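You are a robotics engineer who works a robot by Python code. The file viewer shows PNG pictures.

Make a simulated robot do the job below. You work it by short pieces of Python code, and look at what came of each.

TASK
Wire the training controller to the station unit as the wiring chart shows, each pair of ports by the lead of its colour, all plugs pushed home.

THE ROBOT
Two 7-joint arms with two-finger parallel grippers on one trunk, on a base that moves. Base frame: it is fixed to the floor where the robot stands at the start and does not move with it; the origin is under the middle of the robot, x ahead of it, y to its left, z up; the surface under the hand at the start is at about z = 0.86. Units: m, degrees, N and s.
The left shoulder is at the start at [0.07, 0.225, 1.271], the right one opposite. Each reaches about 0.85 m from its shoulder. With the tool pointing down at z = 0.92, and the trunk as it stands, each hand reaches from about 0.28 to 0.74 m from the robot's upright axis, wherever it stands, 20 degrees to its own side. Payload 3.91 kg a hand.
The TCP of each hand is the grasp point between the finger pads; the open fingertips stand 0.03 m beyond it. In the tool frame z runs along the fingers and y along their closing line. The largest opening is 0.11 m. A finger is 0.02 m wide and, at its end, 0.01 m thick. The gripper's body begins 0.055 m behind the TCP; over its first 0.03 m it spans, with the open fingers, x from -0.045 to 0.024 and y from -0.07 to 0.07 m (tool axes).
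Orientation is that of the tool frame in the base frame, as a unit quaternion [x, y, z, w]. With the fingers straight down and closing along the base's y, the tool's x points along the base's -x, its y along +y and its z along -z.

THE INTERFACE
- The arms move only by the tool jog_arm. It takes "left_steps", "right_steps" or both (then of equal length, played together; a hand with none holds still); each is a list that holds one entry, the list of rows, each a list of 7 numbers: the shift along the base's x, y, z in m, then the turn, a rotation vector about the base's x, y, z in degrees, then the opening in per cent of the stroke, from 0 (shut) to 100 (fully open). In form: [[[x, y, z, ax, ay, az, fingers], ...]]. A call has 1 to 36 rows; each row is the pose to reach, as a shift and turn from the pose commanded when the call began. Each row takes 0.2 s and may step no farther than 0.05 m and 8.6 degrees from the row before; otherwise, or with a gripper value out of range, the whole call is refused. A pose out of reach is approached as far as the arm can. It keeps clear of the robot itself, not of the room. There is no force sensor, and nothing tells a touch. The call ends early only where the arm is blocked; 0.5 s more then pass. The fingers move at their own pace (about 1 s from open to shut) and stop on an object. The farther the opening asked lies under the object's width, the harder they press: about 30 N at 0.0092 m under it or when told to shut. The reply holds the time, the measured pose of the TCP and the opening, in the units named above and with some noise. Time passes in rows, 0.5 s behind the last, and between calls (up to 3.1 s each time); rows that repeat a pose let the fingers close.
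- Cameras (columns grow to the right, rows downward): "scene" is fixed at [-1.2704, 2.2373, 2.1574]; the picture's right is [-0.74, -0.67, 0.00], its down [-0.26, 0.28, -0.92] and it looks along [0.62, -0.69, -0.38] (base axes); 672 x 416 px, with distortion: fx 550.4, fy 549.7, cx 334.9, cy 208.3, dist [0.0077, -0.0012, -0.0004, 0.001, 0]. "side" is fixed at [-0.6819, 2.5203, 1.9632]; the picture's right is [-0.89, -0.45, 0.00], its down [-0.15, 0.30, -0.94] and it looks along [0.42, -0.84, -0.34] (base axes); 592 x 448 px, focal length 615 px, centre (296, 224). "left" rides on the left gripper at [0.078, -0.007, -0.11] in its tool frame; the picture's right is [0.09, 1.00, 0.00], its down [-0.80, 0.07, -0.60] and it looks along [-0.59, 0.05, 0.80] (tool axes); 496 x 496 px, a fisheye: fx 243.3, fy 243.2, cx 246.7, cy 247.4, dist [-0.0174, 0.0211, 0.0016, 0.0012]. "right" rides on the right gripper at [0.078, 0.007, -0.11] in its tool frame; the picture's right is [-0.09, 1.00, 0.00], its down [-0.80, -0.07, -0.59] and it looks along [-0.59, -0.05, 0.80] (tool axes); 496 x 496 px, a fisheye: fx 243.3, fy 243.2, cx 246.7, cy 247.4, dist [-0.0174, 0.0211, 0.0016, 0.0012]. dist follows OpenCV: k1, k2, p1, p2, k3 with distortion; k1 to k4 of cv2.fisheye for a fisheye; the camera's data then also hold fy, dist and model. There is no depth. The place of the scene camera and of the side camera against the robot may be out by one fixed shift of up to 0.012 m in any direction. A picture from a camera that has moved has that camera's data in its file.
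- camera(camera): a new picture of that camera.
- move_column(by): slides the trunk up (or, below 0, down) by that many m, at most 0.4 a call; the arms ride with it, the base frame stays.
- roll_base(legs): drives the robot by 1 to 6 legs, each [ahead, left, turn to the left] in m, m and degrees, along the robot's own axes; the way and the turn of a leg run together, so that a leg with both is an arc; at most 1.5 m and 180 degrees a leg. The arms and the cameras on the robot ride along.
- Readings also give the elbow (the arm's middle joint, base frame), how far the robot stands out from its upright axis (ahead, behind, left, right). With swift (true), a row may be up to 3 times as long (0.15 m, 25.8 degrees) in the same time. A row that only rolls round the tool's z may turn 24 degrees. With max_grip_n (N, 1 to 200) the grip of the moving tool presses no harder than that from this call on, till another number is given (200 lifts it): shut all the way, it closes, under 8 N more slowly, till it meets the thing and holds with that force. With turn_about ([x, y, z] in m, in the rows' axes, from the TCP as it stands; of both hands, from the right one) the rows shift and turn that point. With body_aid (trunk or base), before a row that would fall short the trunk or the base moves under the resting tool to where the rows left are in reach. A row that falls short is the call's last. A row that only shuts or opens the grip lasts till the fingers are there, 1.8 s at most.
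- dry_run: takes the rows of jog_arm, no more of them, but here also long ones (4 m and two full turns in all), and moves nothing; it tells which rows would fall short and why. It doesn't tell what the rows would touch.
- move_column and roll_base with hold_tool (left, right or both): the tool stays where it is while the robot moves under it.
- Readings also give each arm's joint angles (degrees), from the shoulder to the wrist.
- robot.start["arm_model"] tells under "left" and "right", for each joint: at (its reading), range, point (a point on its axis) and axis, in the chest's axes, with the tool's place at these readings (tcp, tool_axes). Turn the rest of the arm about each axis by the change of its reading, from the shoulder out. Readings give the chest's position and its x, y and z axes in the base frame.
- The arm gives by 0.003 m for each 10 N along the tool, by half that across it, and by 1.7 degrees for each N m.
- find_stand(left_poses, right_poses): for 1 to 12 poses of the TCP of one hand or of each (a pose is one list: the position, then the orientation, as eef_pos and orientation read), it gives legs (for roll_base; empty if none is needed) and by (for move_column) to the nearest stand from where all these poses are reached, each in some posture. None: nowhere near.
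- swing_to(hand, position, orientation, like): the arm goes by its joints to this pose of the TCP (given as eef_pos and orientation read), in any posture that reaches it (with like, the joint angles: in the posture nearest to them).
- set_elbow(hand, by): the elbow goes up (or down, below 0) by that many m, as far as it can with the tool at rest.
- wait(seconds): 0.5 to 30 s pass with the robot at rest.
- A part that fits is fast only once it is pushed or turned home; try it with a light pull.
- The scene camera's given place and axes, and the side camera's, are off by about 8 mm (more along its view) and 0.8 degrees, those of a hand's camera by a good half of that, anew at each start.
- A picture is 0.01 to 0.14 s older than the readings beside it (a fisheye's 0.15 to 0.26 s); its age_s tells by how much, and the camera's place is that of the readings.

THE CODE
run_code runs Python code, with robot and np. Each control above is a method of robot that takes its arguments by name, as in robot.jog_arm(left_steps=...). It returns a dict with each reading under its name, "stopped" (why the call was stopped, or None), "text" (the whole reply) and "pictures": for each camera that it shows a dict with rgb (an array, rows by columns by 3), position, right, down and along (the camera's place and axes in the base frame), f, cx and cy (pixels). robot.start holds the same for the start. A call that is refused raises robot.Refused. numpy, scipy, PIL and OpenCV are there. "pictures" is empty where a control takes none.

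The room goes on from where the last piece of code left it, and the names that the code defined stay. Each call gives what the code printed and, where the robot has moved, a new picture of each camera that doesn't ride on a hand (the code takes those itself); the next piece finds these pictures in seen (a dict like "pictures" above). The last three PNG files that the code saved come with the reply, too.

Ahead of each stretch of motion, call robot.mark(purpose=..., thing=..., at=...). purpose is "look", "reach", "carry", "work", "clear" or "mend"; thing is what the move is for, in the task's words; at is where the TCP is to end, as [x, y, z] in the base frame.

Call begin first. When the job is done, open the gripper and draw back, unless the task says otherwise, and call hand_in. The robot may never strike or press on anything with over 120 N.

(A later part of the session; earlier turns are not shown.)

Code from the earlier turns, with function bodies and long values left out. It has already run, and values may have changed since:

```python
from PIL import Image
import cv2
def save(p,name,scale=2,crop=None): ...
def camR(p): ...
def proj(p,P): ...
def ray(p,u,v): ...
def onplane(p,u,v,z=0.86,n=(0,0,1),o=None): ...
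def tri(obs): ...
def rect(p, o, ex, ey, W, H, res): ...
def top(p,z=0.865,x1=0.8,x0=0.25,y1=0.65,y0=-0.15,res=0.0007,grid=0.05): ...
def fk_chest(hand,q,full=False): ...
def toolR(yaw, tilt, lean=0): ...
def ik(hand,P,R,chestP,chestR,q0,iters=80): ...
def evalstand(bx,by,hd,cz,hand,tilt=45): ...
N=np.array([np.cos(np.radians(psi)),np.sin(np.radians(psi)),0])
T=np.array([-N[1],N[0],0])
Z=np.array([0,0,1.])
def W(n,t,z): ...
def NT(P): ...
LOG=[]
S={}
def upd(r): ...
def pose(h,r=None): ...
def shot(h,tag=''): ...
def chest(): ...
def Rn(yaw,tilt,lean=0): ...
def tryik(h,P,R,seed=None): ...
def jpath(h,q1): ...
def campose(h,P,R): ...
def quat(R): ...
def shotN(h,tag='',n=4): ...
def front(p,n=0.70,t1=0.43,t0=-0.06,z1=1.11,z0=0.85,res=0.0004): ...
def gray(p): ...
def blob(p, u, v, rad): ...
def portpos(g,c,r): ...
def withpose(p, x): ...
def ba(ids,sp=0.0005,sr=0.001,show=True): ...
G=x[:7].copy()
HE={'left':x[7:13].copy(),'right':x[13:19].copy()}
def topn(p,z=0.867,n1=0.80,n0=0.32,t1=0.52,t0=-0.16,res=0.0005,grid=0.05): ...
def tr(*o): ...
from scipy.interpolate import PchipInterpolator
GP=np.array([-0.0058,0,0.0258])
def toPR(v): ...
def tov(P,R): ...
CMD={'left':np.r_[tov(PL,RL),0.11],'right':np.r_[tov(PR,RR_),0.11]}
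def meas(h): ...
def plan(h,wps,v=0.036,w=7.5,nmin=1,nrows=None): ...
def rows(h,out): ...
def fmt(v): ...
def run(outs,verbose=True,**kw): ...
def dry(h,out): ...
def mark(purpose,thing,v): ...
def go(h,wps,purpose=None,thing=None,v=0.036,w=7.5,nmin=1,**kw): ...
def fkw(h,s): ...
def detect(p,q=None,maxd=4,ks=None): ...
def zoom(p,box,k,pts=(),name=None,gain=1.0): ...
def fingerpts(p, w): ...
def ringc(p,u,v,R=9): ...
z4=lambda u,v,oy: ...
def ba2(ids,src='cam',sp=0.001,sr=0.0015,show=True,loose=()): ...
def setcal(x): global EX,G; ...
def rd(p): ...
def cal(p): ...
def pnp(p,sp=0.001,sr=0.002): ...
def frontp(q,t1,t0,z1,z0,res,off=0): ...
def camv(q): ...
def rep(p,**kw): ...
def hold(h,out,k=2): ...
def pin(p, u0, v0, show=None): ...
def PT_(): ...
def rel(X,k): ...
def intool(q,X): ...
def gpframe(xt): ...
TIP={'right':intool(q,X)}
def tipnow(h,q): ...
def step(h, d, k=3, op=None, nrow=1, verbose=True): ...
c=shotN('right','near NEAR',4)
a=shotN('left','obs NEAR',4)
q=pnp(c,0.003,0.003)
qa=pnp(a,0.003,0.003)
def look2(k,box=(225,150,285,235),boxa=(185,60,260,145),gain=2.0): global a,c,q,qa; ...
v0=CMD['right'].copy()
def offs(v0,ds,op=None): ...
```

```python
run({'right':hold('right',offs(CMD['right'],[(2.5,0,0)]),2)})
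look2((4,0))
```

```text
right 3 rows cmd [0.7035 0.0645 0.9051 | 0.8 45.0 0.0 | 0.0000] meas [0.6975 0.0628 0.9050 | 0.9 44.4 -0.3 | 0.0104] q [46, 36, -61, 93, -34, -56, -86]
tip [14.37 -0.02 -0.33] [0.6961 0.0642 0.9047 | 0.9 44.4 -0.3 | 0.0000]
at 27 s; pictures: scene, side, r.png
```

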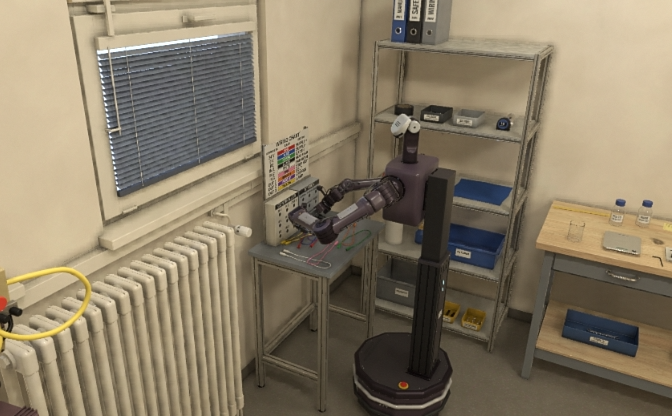

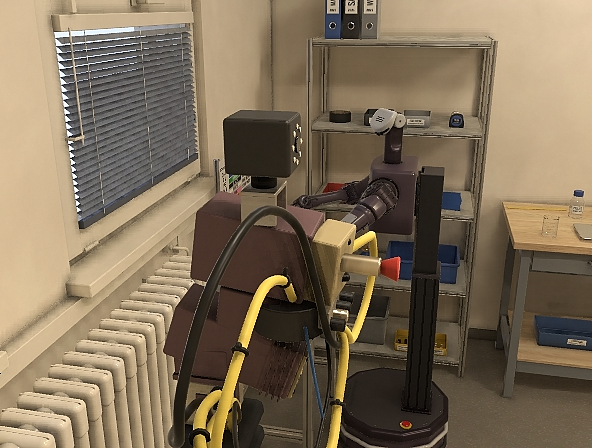

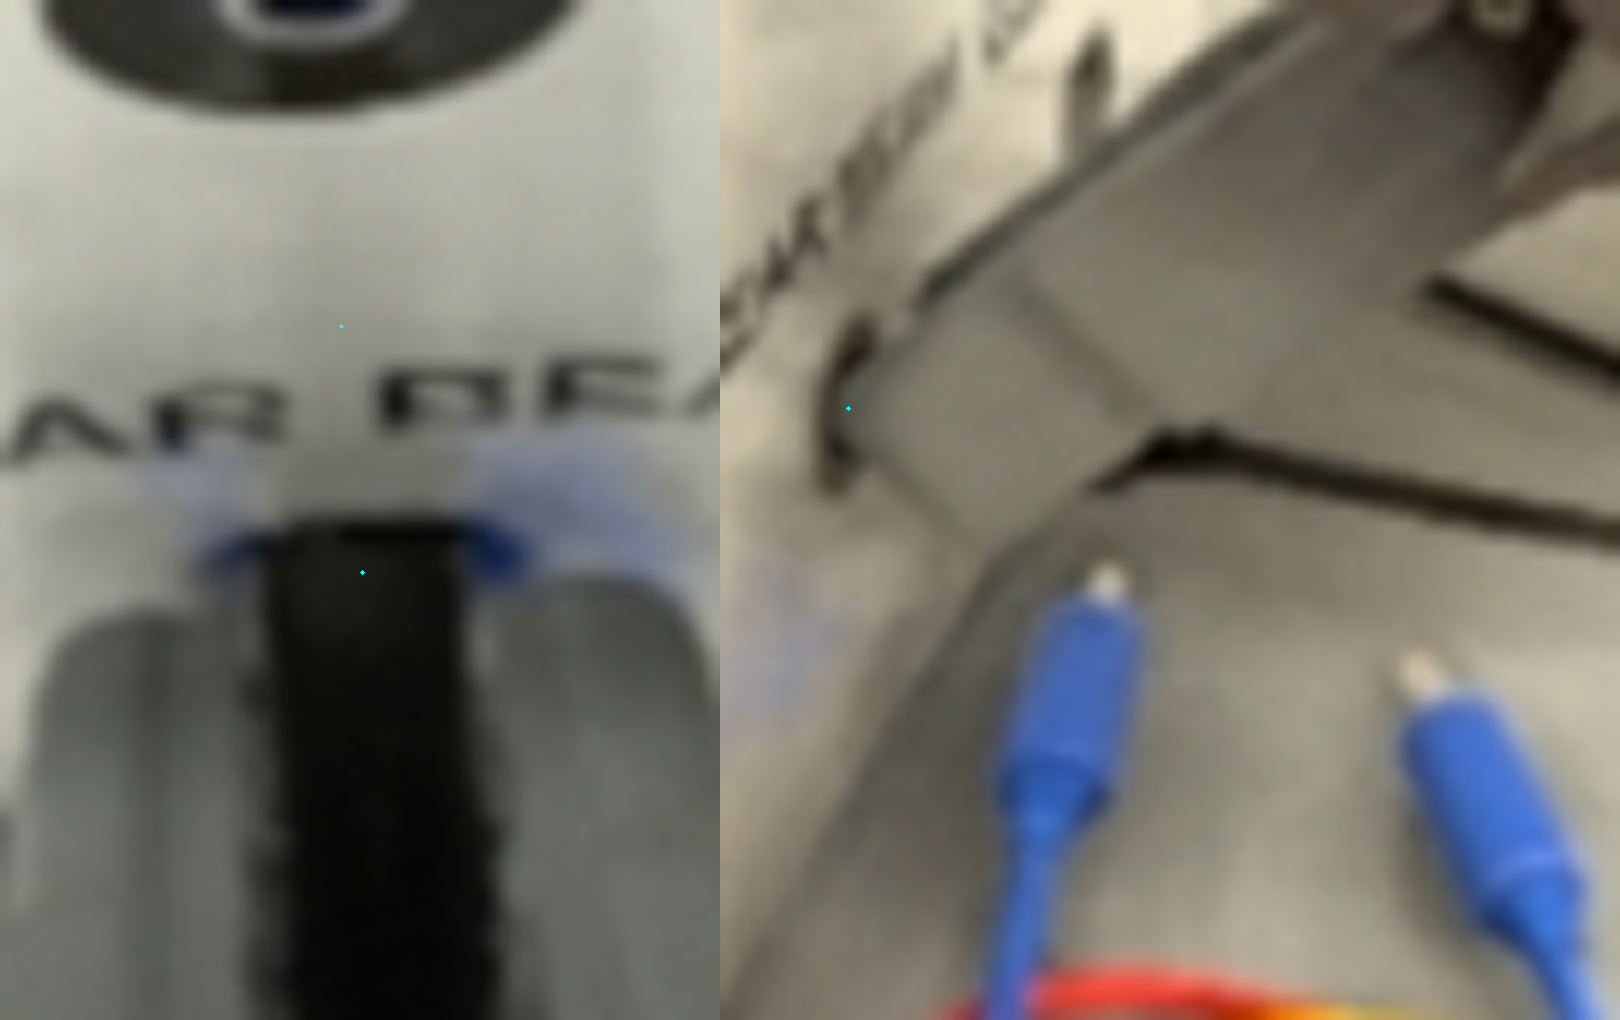

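```python
run({'right':hold('right',offs(CMD['right'],[(-5,0,0),(-9.5,0,0)]),2)})
look2((4,0))
```

```text
right 4 rows cmd [0.6940 0.0643 0.9051 | 0.8 45.0 0.0 | 0.0000] meas [0.6975 0.0629 0.9047 | 0.8 45.0 0.0 | 0.0104] q [45, 37, -61, 95, -32, -57, -86]
tip [14.37 -0.02 -0.28] [0.6961 0.0643 0.9044 | 0.8 45.0 0.0 | 0.0000]
at 28 s; pictures: scene, side, r.png
```

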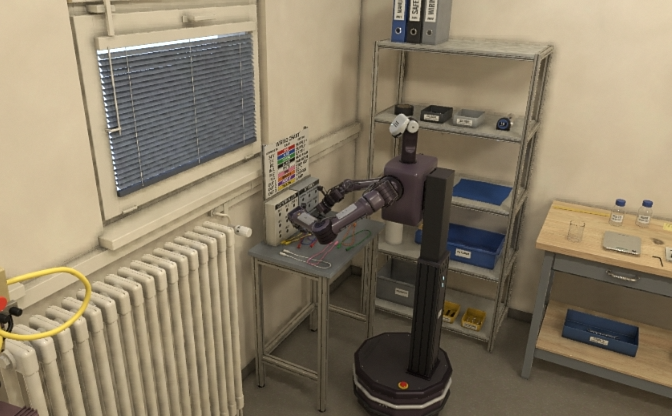

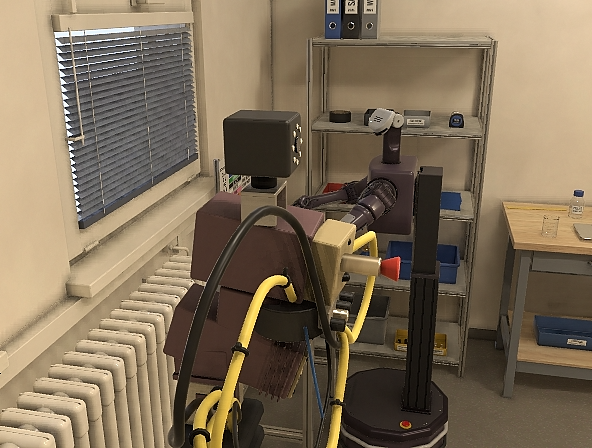

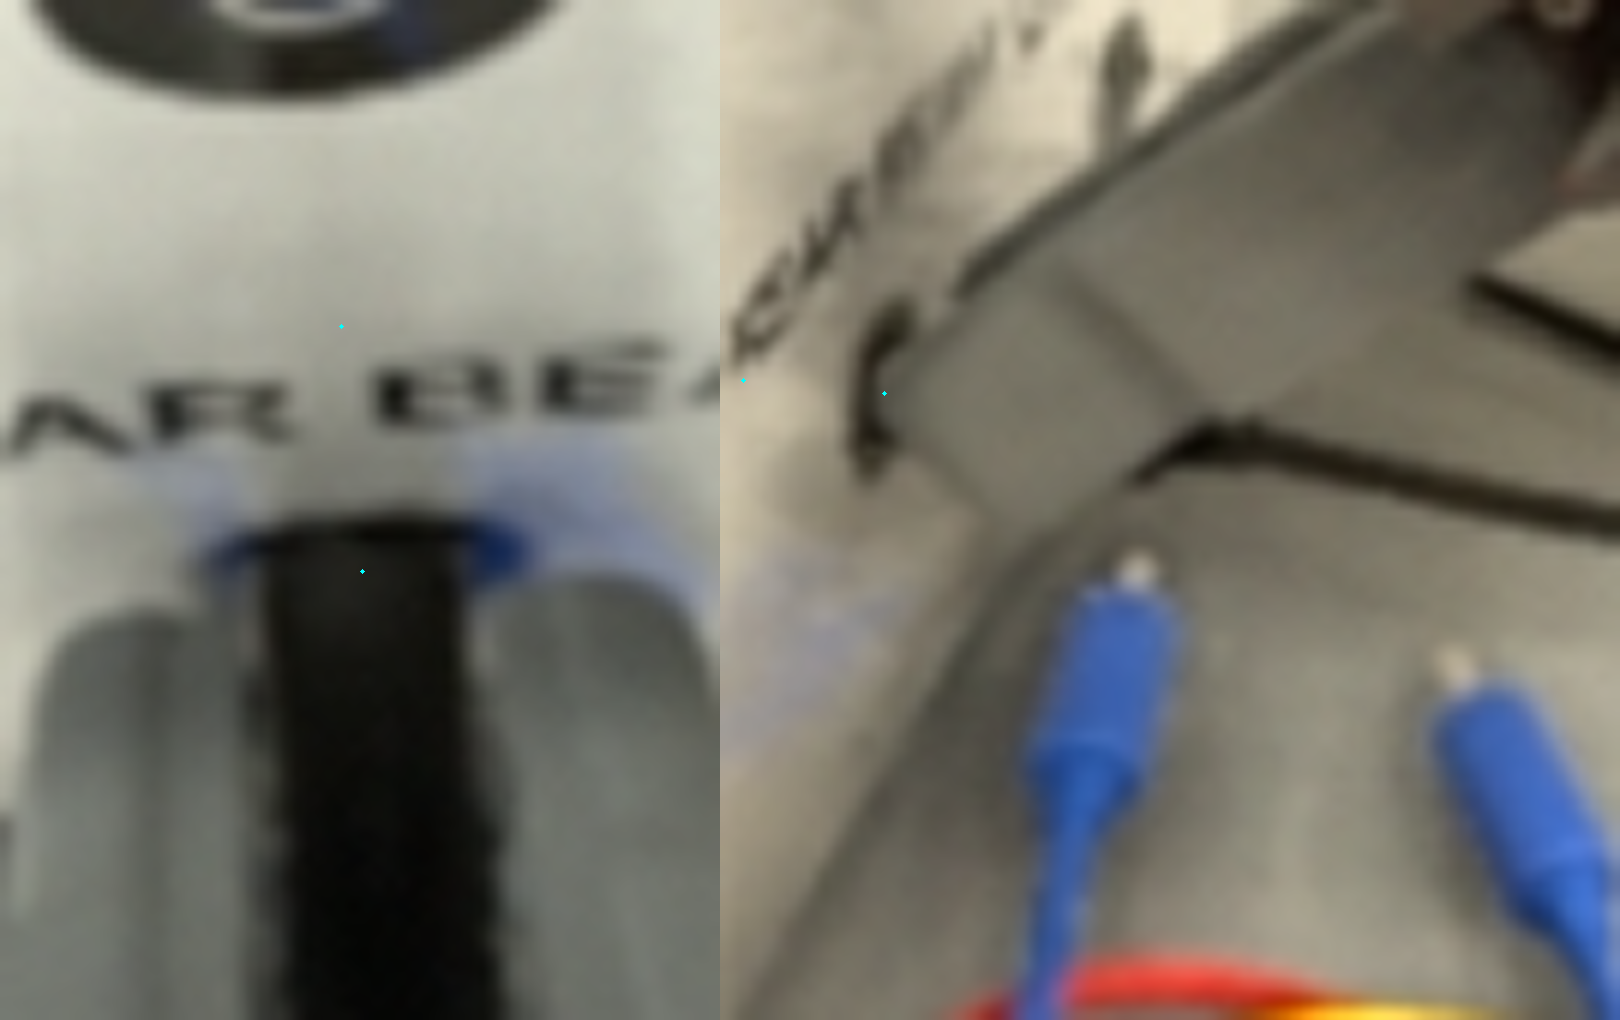

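```python
Q={i:pnp(LOG[i],*((0.006,0.01) if i<4 else (0.003,0.003))) for i in [0,1,2,3,6,7,17]}
print('roll top',tr((1,199,428),(3,51,367)))
print('bottle',tr((1,160,344),(3,42,285)))
print('red bin corner',tr((1,196,510),(3,12,452)))
print('shelf low corner',tr((1,262,76),(3,210,36)))
cP,cR=chest()
for v in([0.62,-0.15,0.92,68,56,0],[0.60,-0.13,0.93,55,55,0]):
    P,R=toPR(v);qq=tryik('right',P,R,S['right_joint angles']);print(np.round(NT((cR@fk_chest('right',qq,True)[2].T).T+cP),2))
save(LOG[1],'r.png',3,(0,0,300,330))
```

```text
roll top (array([ 0.4604, -0.5792,  0.7689]), np.float64(0.4))
bottle (array([ 0.3064, -0.6647,  0.6445]), np.float64(0.1))
red bin corner (array([ 0.5114, -0.4804,  0.9812]), np.float64(3.6))
shelf low corner (array([-0.2402, -0.459 ,  0.0573]), np.float64(0.6))
right [  73   69  -98   73  -30   49 -137] err 0.0000 margin 35 elbow [ 0.25 -0.31  1.23]
[[ 0.13  0.03  1.27]
 [ 0.13 -0.04  1.27]
 [ 0.16 -0.12  1.26]
 [ 0.25 -0.31  1.23]
 [ 0.51 -0.32  1.11]
 [ 0.55 -0.31  1.05]
 [ 0.57 -0.27  1.01]]
right [  47   79  -70   93  -26   29 -126] err 0.0000 margin 46 elbow [ 0.19 -0.33  1.22]
[[ 0.13  0.03  1.27]
 [ 0.13 -0.04  1.27]
 [ 0.15 -0.13  1.26]
 [ 0.19 -0.33  1.22]
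 [ 0.45 -0.29  1.11]
 [ 0.5  -0.27  1.06]
 [ 0.53 -0.24  1.03]]
at 28 s; pictures: r.png
```

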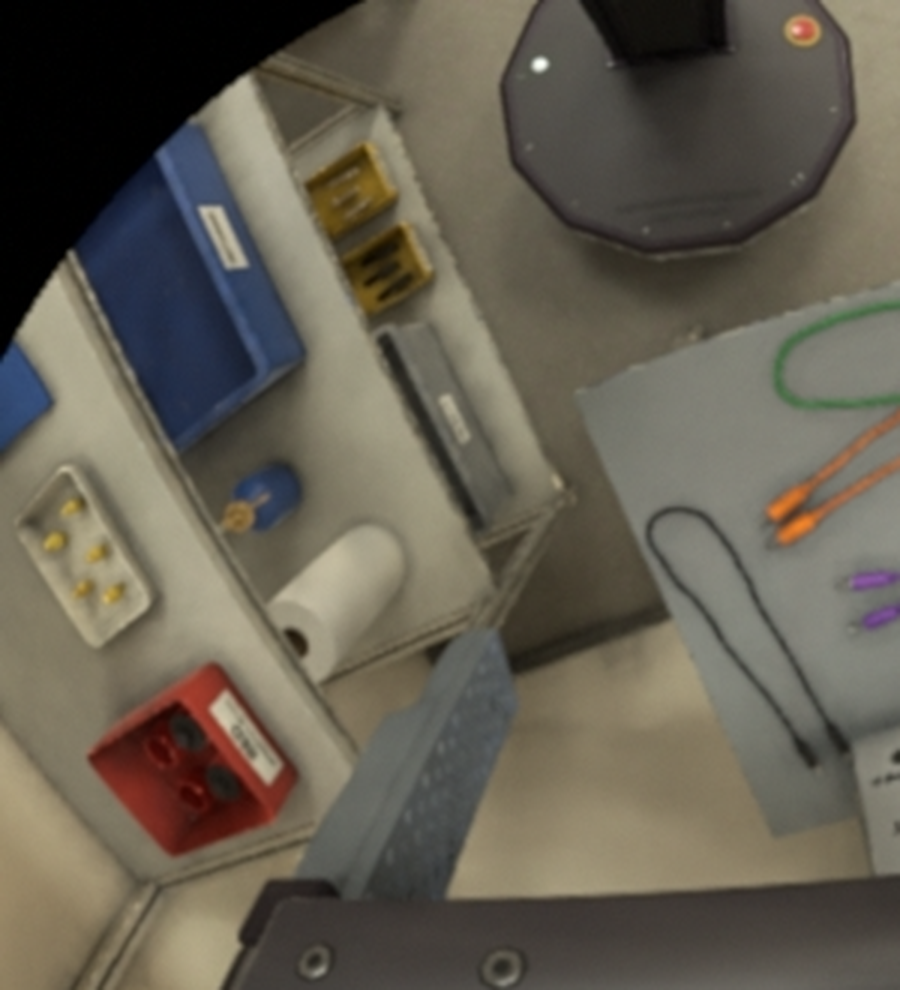

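```python
DONE={(4,0):'black'}
def release(h,wps,thing,op=0.02,extra=None):
    v=offs(CMD[h],[(1.8,0,0)],op)[0]; c0=CMD[h].copy(); CMD[h]=v
    up=v+[-0.022,0,0.026,0,0,0,0]
    out=plan(h,[up]+wps); CMD[h]=c0
    return np.vstack([[v,v,v],out])
o=release('right',[[0.63,-0.02,0.965,22,47,0,0.02],[0.61,-0.125,0.935,55,52,0,0.02]],'black')
mark('clear','the black lead',o[-1]); run({'right':hold('right',o,1)})
a=shotN('left','over',4);c=shotN('right','over',4)
def det(p,**kw):
    detect(p,**kw)
    for k in DONE: p['obs'].pop(k,0)
    q=pnp(p,0.002,0.003); print(p['hand'],len(p['obs']),'ports rms %.2f'%q['rms'],'pnp',fmt(camv(q))); return q
qa=det(a);q=det(c)
save(c,'r.png');save(a,'l.png')
```

```text
right 15 rows cmd [0.6100 -0.1250 0.9350 | 55.0 52.0 0.0 | 0.0200] meas [0.6113 -0.1267 0.9335 | 54.8 52.0 -0.0 | 0.0203] q [36, 75, -51, 91, -38, 24, -131]
left 8 ports rms 0.05 pnp [0.6140 0.2220 0.9161 | -78.1 57.7 -0.2 | 0.0000]
right 6 ports rms 0.03 pnp [0.6106 -0.1256 0.9347 | 54.9 52.2 -0.0 | 0.0000]
at 32 s; pictures: scene, side, r.png, l.png
```

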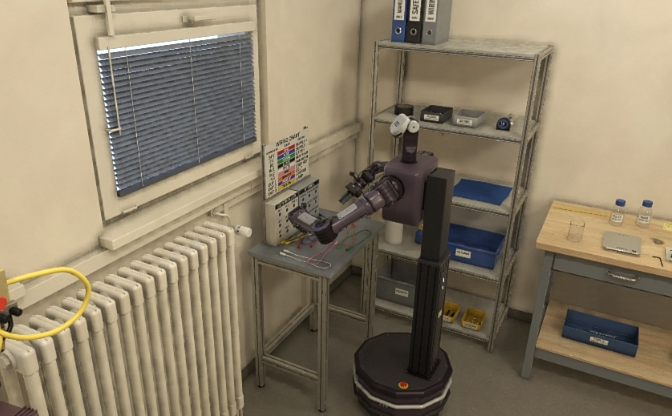

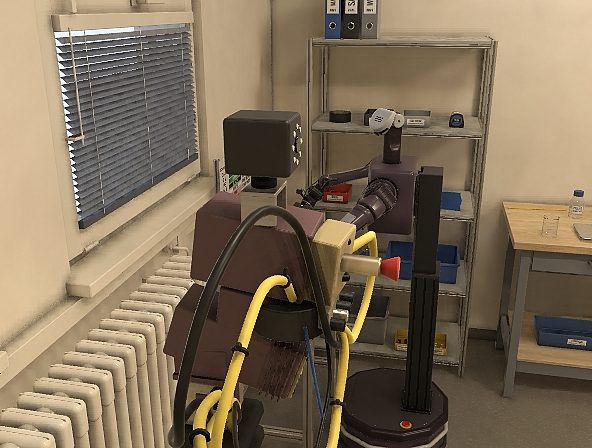

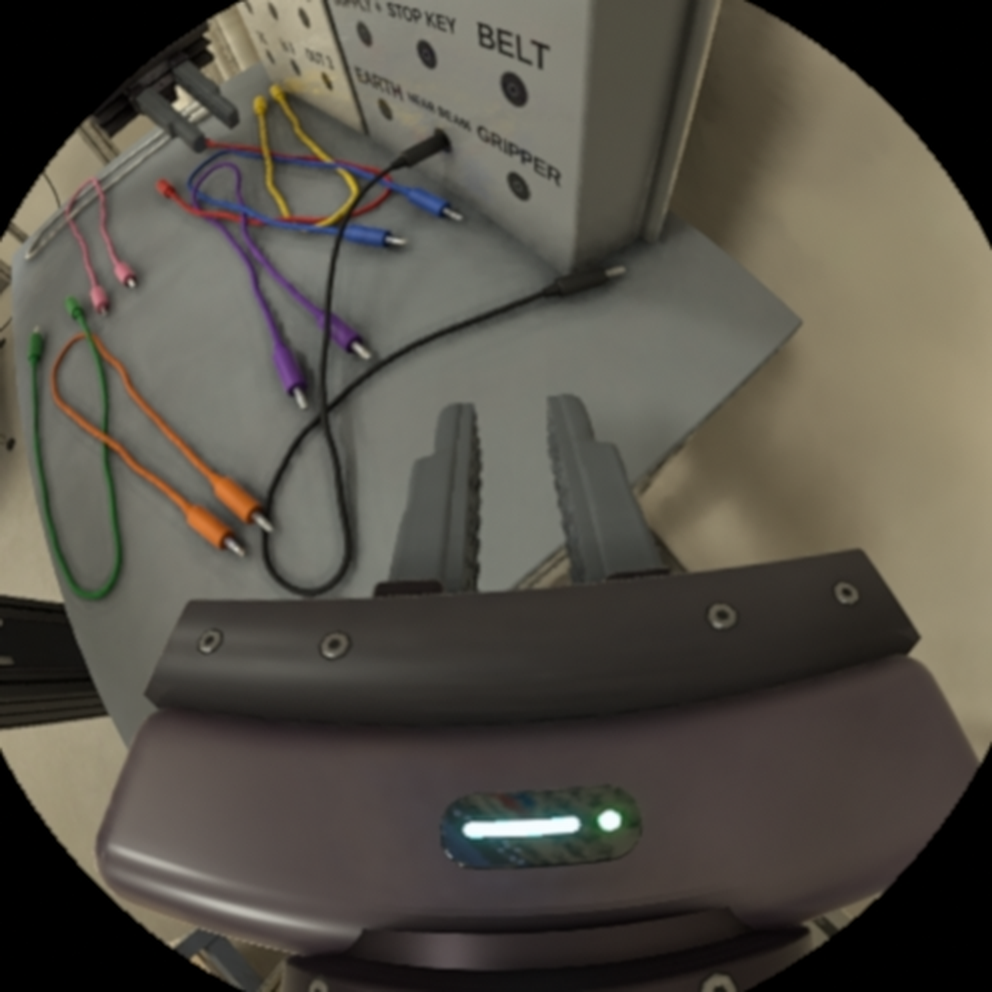

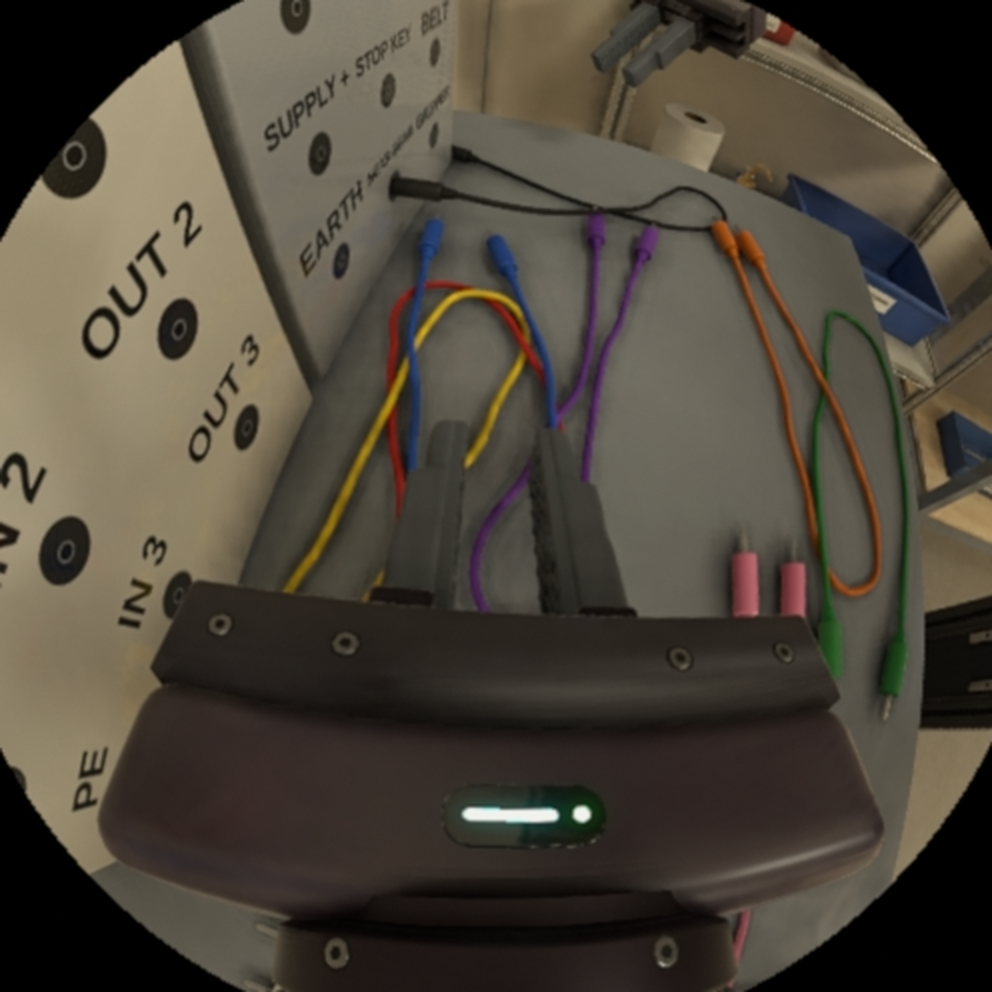

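```python
def dens(pts,k=30):
    pts=np.array(pts,float)/2-.25; s=np.arange(len(pts)); return PchipInterpolator(s,pts)(np.linspace(0,s[-1],k*len(pts)))
def curve3(q1,p1,q2,p2):
    D=dens(p2)
    for u,v in p1:
        best=min(((np.abs(e).max(),X) for X,e in (tri([(q1,u/2-.25,v/2-.25),(q2,*w)]) for w in D)),key=lambda t:t[0]); print(np.round(NT(best[1]),3),best[0])
curve3(qa,[(445,192),(480,201),(520,208),(560,211),(600,211),(640,204)],q,[(400,162),(370,183),(347,213),(334,255),(328,310),(324,370),(324,410),(338,465),(350,520)])
Image.fromarray(np.hstack([topn(qq,z=0.869,n1=0.73,n0=0.44,t1=0.13,t0=-0.12,res=0.0003,grid=0.02) for qq in (qa,q)])).save('r.png')
```

```text
[0.683 0.064 0.908] 0.4
[0.664 0.064 0.906] 0.3
[0.642 0.057 0.902] 0.2
[0.622 0.041 0.896] 0.3
[0.598 0.013 0.886] 0.2
[ 0.571 -0.024  0.878] 0.2
at 32 s; pictures: r.png
```

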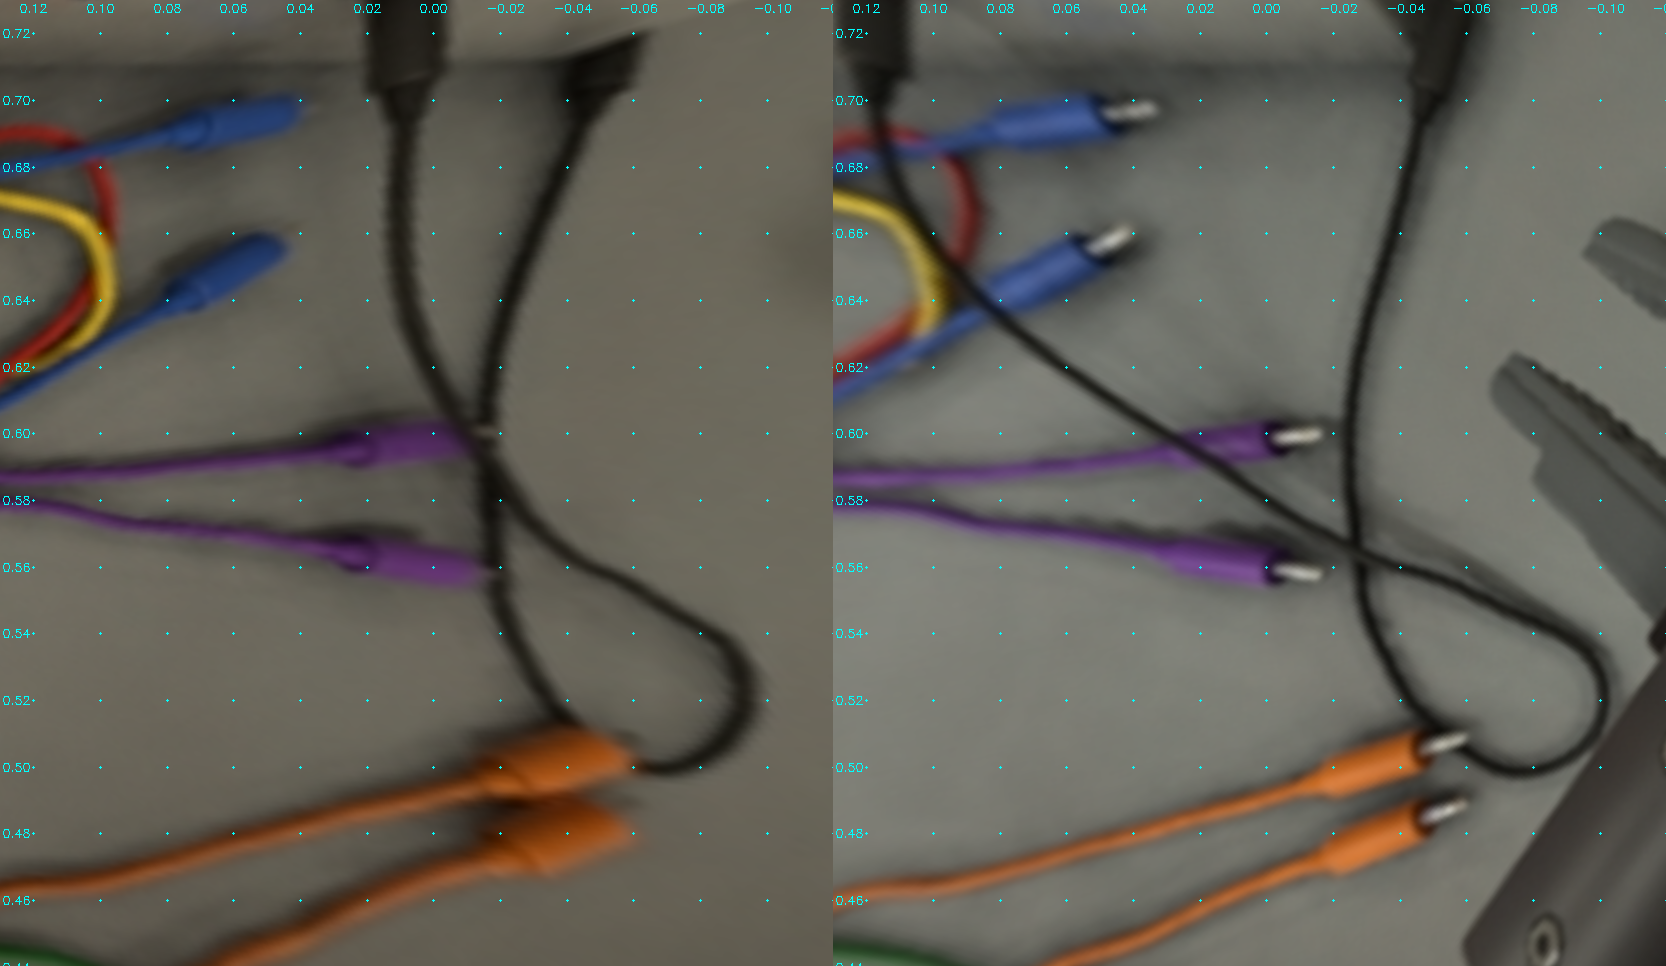

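```python
def goh(h,wps,purpose,thing,k=2,**kw):
    out=plan(h,wps,**kw); mark(purpose,thing,out[-1]); return run({h:hold(h,out,k)})
def plugview(q,cn,ct,hd,z=0.869,res=0.00012,Lf=0.075,Lb=0.035,Wd=0.035,gain=1.6):
    # picture of the table round (cn,ct), heading hd upward; marks every 5 mm
    f=np.cos(np.radians(hd))*N+np.sin(np.radians(hd))*T;l=np.cross(Z,f)
    im=rect(q,W(cn,ct,z)+f*Lf+l*Wd,-l,-f,int(2*Wd/res),int((Lf+Lb)/res),res); im=np.clip(im*gain,0,255).astype(np.uint8)
    for a in np.arange(-Lb,Lf+1e-9,0.005):
        v=int(round((Lf-a)/res))
        if round(a*1000)%10==0: cv2.putText(im,'%d'%round(a*1000),(2,v+4),0,0.45,(0,255,255),1)
        for b in np.arange(-Wd,Wd+1e-9,0.005): cv2.circle(im,(int(round((Wd-b)/res)),v),2 if abs(b)<1e-6 else 1,(0,255,255),-1)
    return im
goh('left',[[0.595,0.12,0.90,-83,49,0,0.02],[0.591,0.062,0.878,-84,45,0,0.02]],'reach','the purple lead')
a=shotN('left','hover purpleA',4);qa=det(a)
save(a,'l.png');Image.fromarray(plugview(qa,0.596,0.0163,-84,Lf=0.05)).save('r.png')
```

```text
left 9 rows cmd [0.5910 0.0620 0.8780 | -84.0 45.0 0.0 | 0.0200] meas [0.5907 0.0617 0.8787 | -84.1 45.2 -0.2 | 0.0205] q [58, 17, -75, 73, -49, -1, -134]
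left 2 ports rms 0.01 pnp [0.5900 0.0621 0.8778 | -84.1 45.1 -0.2 | 0.0000]
at 34 s; pictures: scene, side, l.png, r.png
```

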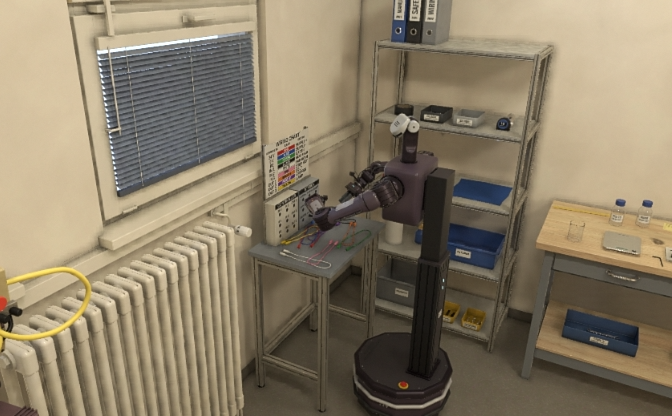

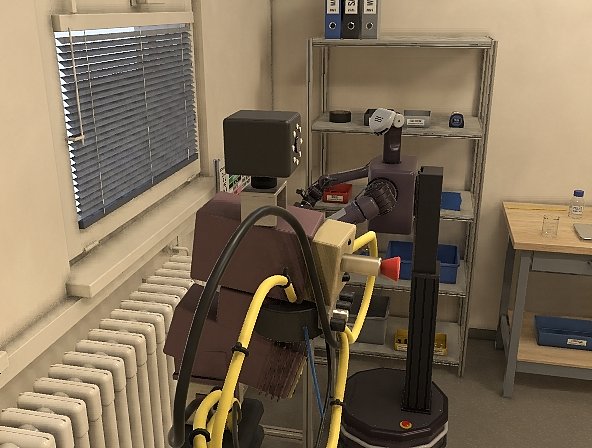

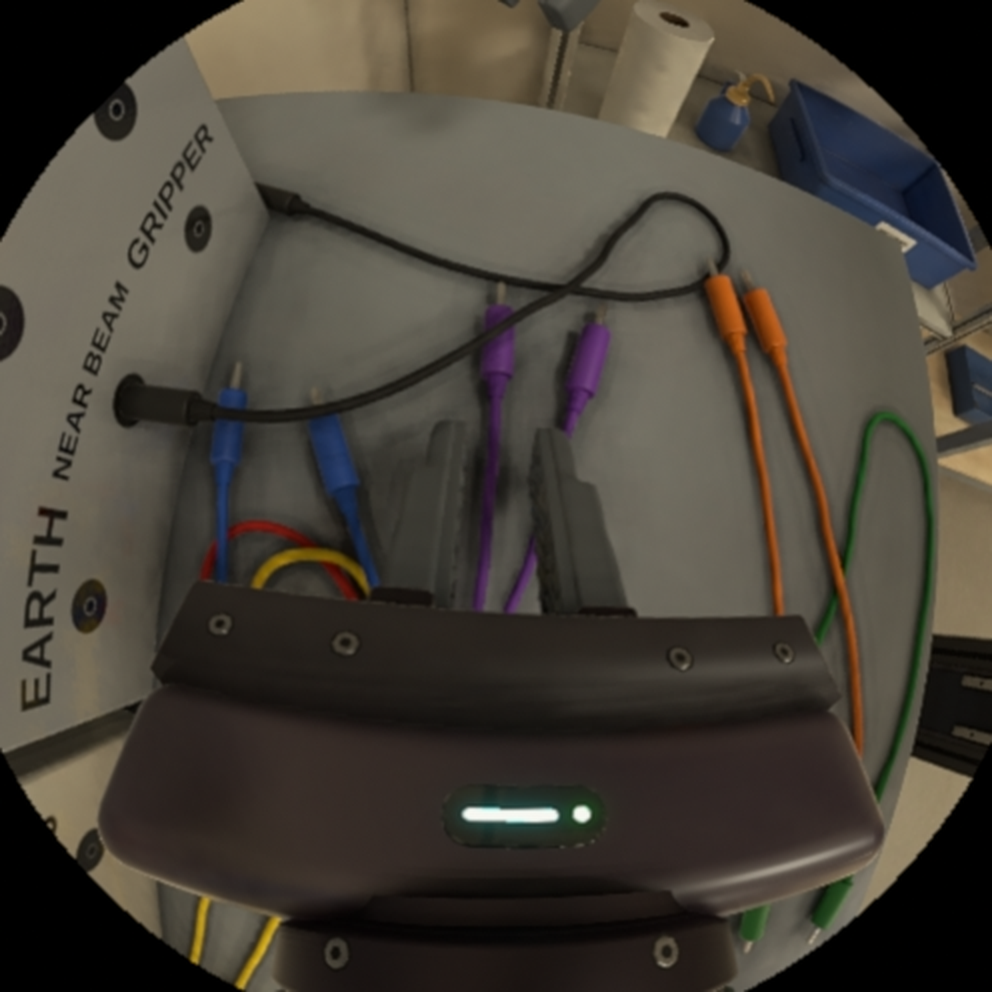

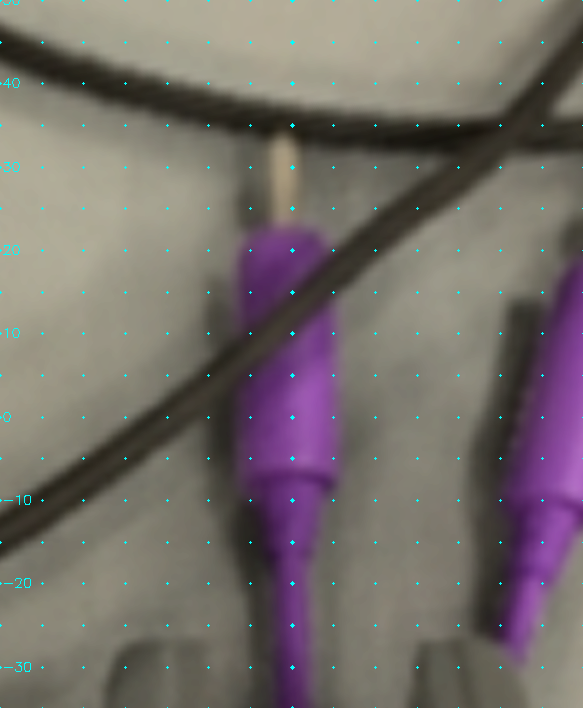

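```python
ZP=0.869;ZG=0.866
def along(cn,ct,hd,f,l=0):
    return cn+(f*np.cos(np.radians(hd))-l*np.sin(np.radians(hd)))/1000,ct+(f*np.sin(np.radians(hd))+l*np.cos(np.radians(hd)))/1000
def grasp(h,wps,thing,v=0.015,**kw):
    out=plan(h,wps,v=v,nmin=4,**kw); cl=out[-1].copy();cl[6]=0
    mark('reach',thing,cl); run({h:np.vstack([out,out[-1:],[cl]])})
    p=shotN(h,'grip '+thing,4);q=det(p); GR[h]=(p,q)
    return p,q
GR={}
def handview(h,p,up=3.0,gain=1.7,res=0.0001):
    # the held plug, rectified in the hand's own frame on the plane 'up' mm above the grasp point
    v=[0,0,0,0,45,0];c=withpose(campose(h,*toPR(v)),HE[h]);c['rgb']=p['rgb']
    return plugview(c,0,0,0,z=up/1000,res=res,Lf=0.045,Lb=0.03,Wd=0.02,gain=gain)
n_,t_=along(0.596,0.0163,-84,1.5,0.7);n1,t1=along(n_,t_,-84,-15)
a,qa=grasp('left',[[n1,t1,0.869,-83.5,45,0,0.02],[n_,t_,ZG,-83.5,45,0,0.02]],'the purple lead')
save(a,'l.png');Image.fromarray(np.hstack([handview('left',a),handview('right',LOG[13])])).save('r.png')
```

```text
left 7 rows cmd [0.5969 0.0149 0.8660 | -83.5 45.0 0.0 | 0.0000] meas [0.5988 0.0154 0.8657 | -83.5 44.7 0.1 | 0.0107] q [59, 8, -77, 63, -46, -1, -135]
left 2 ports rms 0.01 pnp [0.5969 0.0154 0.8652 | -83.5 44.6 0.1 | 0.0000]
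at 36 s; pictures: scene, side, l.png, r.png
```

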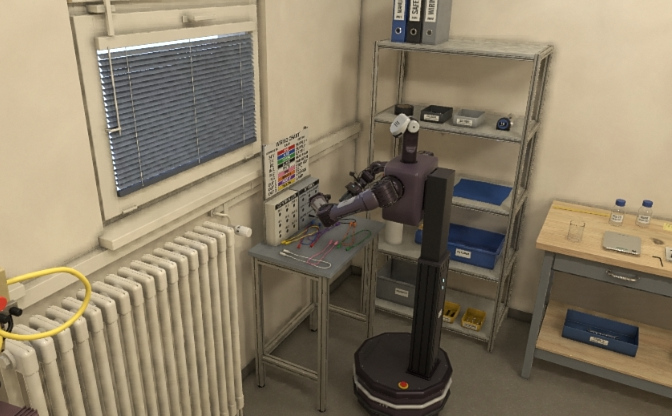

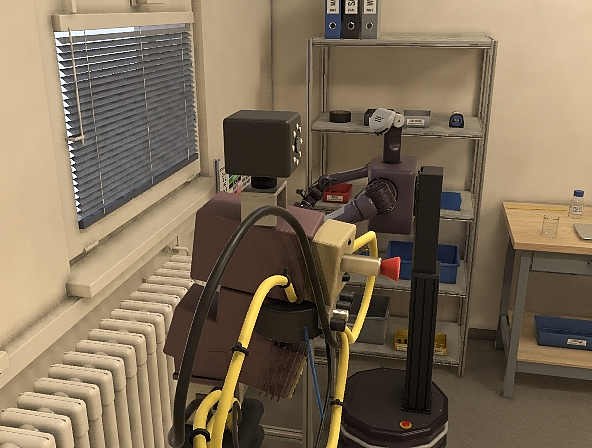

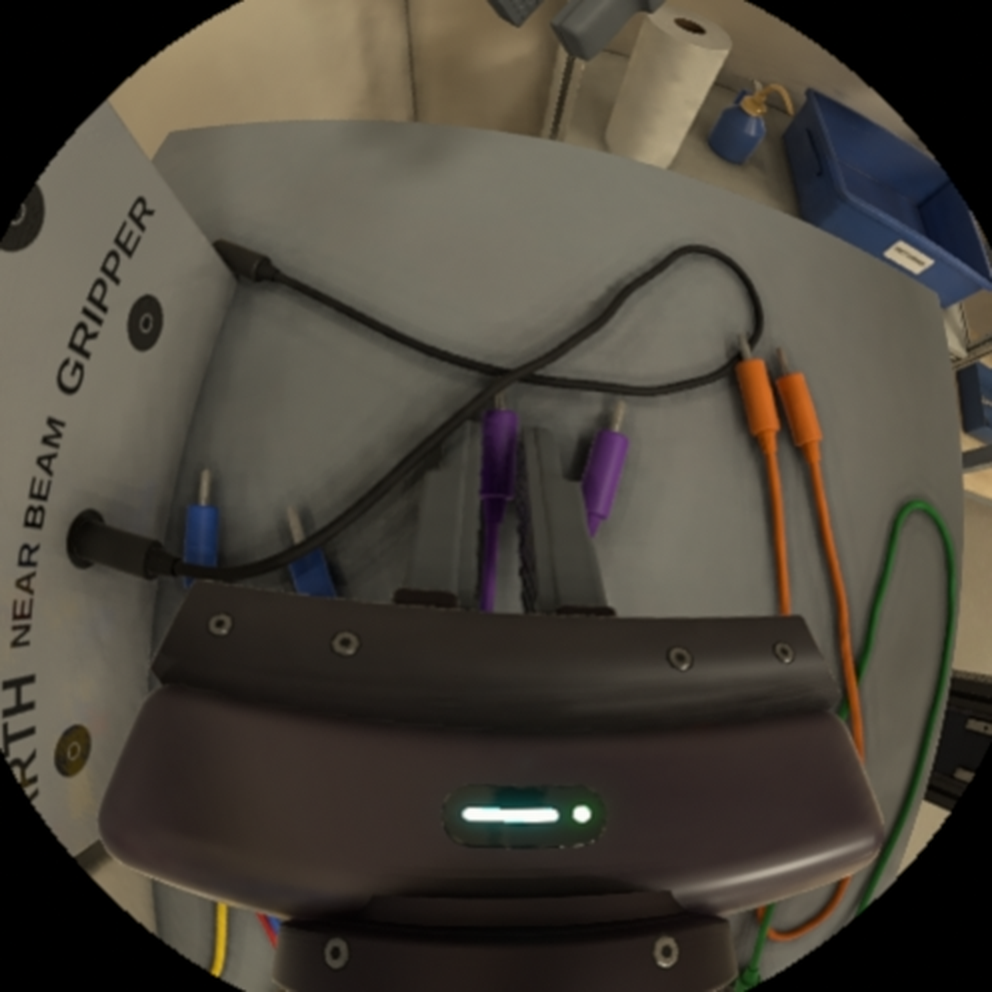

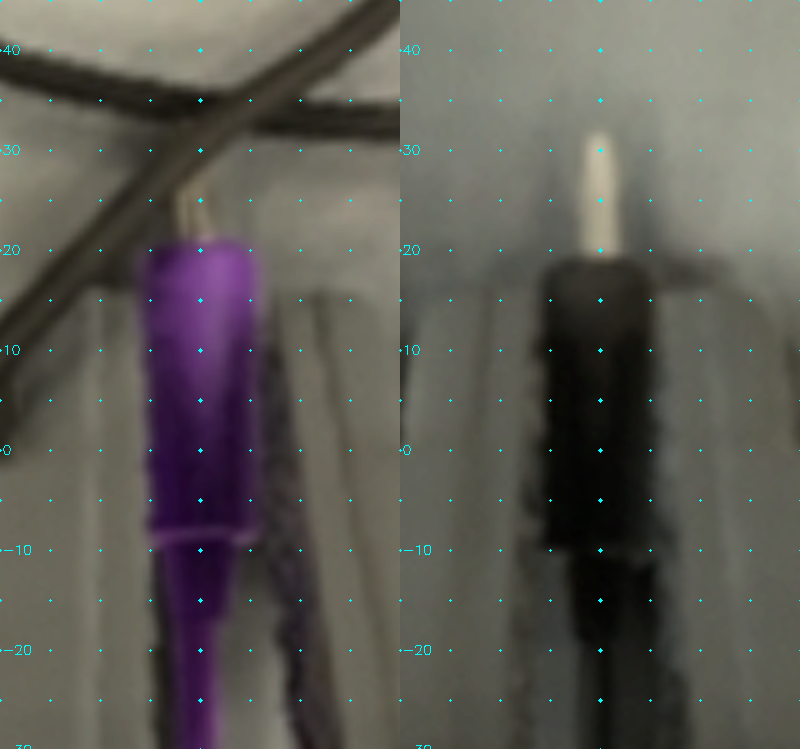

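```python
TIPH={}
def settip(h,f,l,up):
    TIPH[h]=(f,l,up); TIP[h]=GP+toolR(0,45).T@(np.array([f,l,up])/1000)
def portv(h,k,gap,dyaw=0,lean=0,tilt=45):
    # hand pose that puts the pin tip 'gap' m before port k
    PN,PT=PT_();yaw=np.degrees(G[6])+dyaw;R=Rn(yaw,tilt,lean)
    g=portpos(G,*k)-gap*PN-R@(TIP[h]-GP); return np.r_[NT(g),yaw,tilt,lean,0]
settip('left',33.3,0.4,3.4)
pv=portv('left',(5,0),0.004,dyaw=-0.7,tilt=45.2);print(fmt(pv))
wps=[[0.590,0.055,0.880,-80,45,0,0],[0.595,0.065,0.925,-62,45,0,0],[0.625,0.02,0.93,-20,45,0,0],pv+[-0.022,0,0.003,0,0,0,0],pv]
o=plan('left',wps,v=0.025);print(len(o),dry('left',o))
mark('carry','the purple lead to GRIPPER',o[-1]);run({'left':hold('left',o,2)})
def other(h): return 'left' if h=='right' else 'right'
def look(h,k,n=5,obs=True):
    global c,a,q,qa
    c=shotN(h,'ins',n);detect(c)
    for kk in list(DONE)+[k]: c['obs'].pop(kk,0)
    q=pnp(c,0.002,0.003);Xt=tipnow(h,q);e=rel(Xt,k);print('tip',e,fmt(camv(q)),len(c['obs']),'ports rms %.2f'%q['rms'])
    u0=int(proj(q,Xt)[0]);A=zoom(c,(u0-30,160,u0+30,250),10,proj(q,[portpos(G,*k),Xt]),gain=1.9)
    if obs:
        a=shotN(other(h),'obs',n);detect(a)
        for kk in list(DONE)+[k]: a['obs'].pop(kk,0)
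        qa=pnp(a,0.002,0.003);u,v=np.round(proj(qa,portpos(G,*k))).astype(int);u=int(np.clip(u,45,450));v=int(np.clip(v,45,450))
        d=Rn(*camv(q)[3:6])@toolR(0,45).T@[1,0,0]
        B=zoom(a,(u-45,v-45,u+45,v+45),10,proj(qa,[portpos(G,*k),Xt,Xt-0.0145*d,Xt-0.052*d,Xt-0.06*d]),gain=1.9);A=np.hstack([A,B]);print('obs box',u-45,v-45,len(a['obs']),'ports rms %.2f'%qa['rms'])
    Image.fromarray(A).save('r.png');return e
e=look('left',(5,0));save(c,'l.png')
```

```text
[0.6768 -0.0039 0.9042 | 0.0 45.2 0.0 | 0.0000]
16 every row is in reach
left 18 rows cmd [0.6768 -0.0039 0.9042 | 0.0 45.2 0.0 | 0.0000] meas [0.6754 -0.0045 0.9039 | -0.1 45.1 -0.1 | 0.0107] q [56, -14, -76, 53, -20, -68, -84]
tip [-4.64  1.67 -0.67] [0.6761 -0.0022 0.9036 | -0.1 45.0 -0.2 | 0.0000] 4 ports rms 0.04
obs box 214 48 5 ports rms 0.04
at 40 s; pictures: scene, side, r.png, l.png
```

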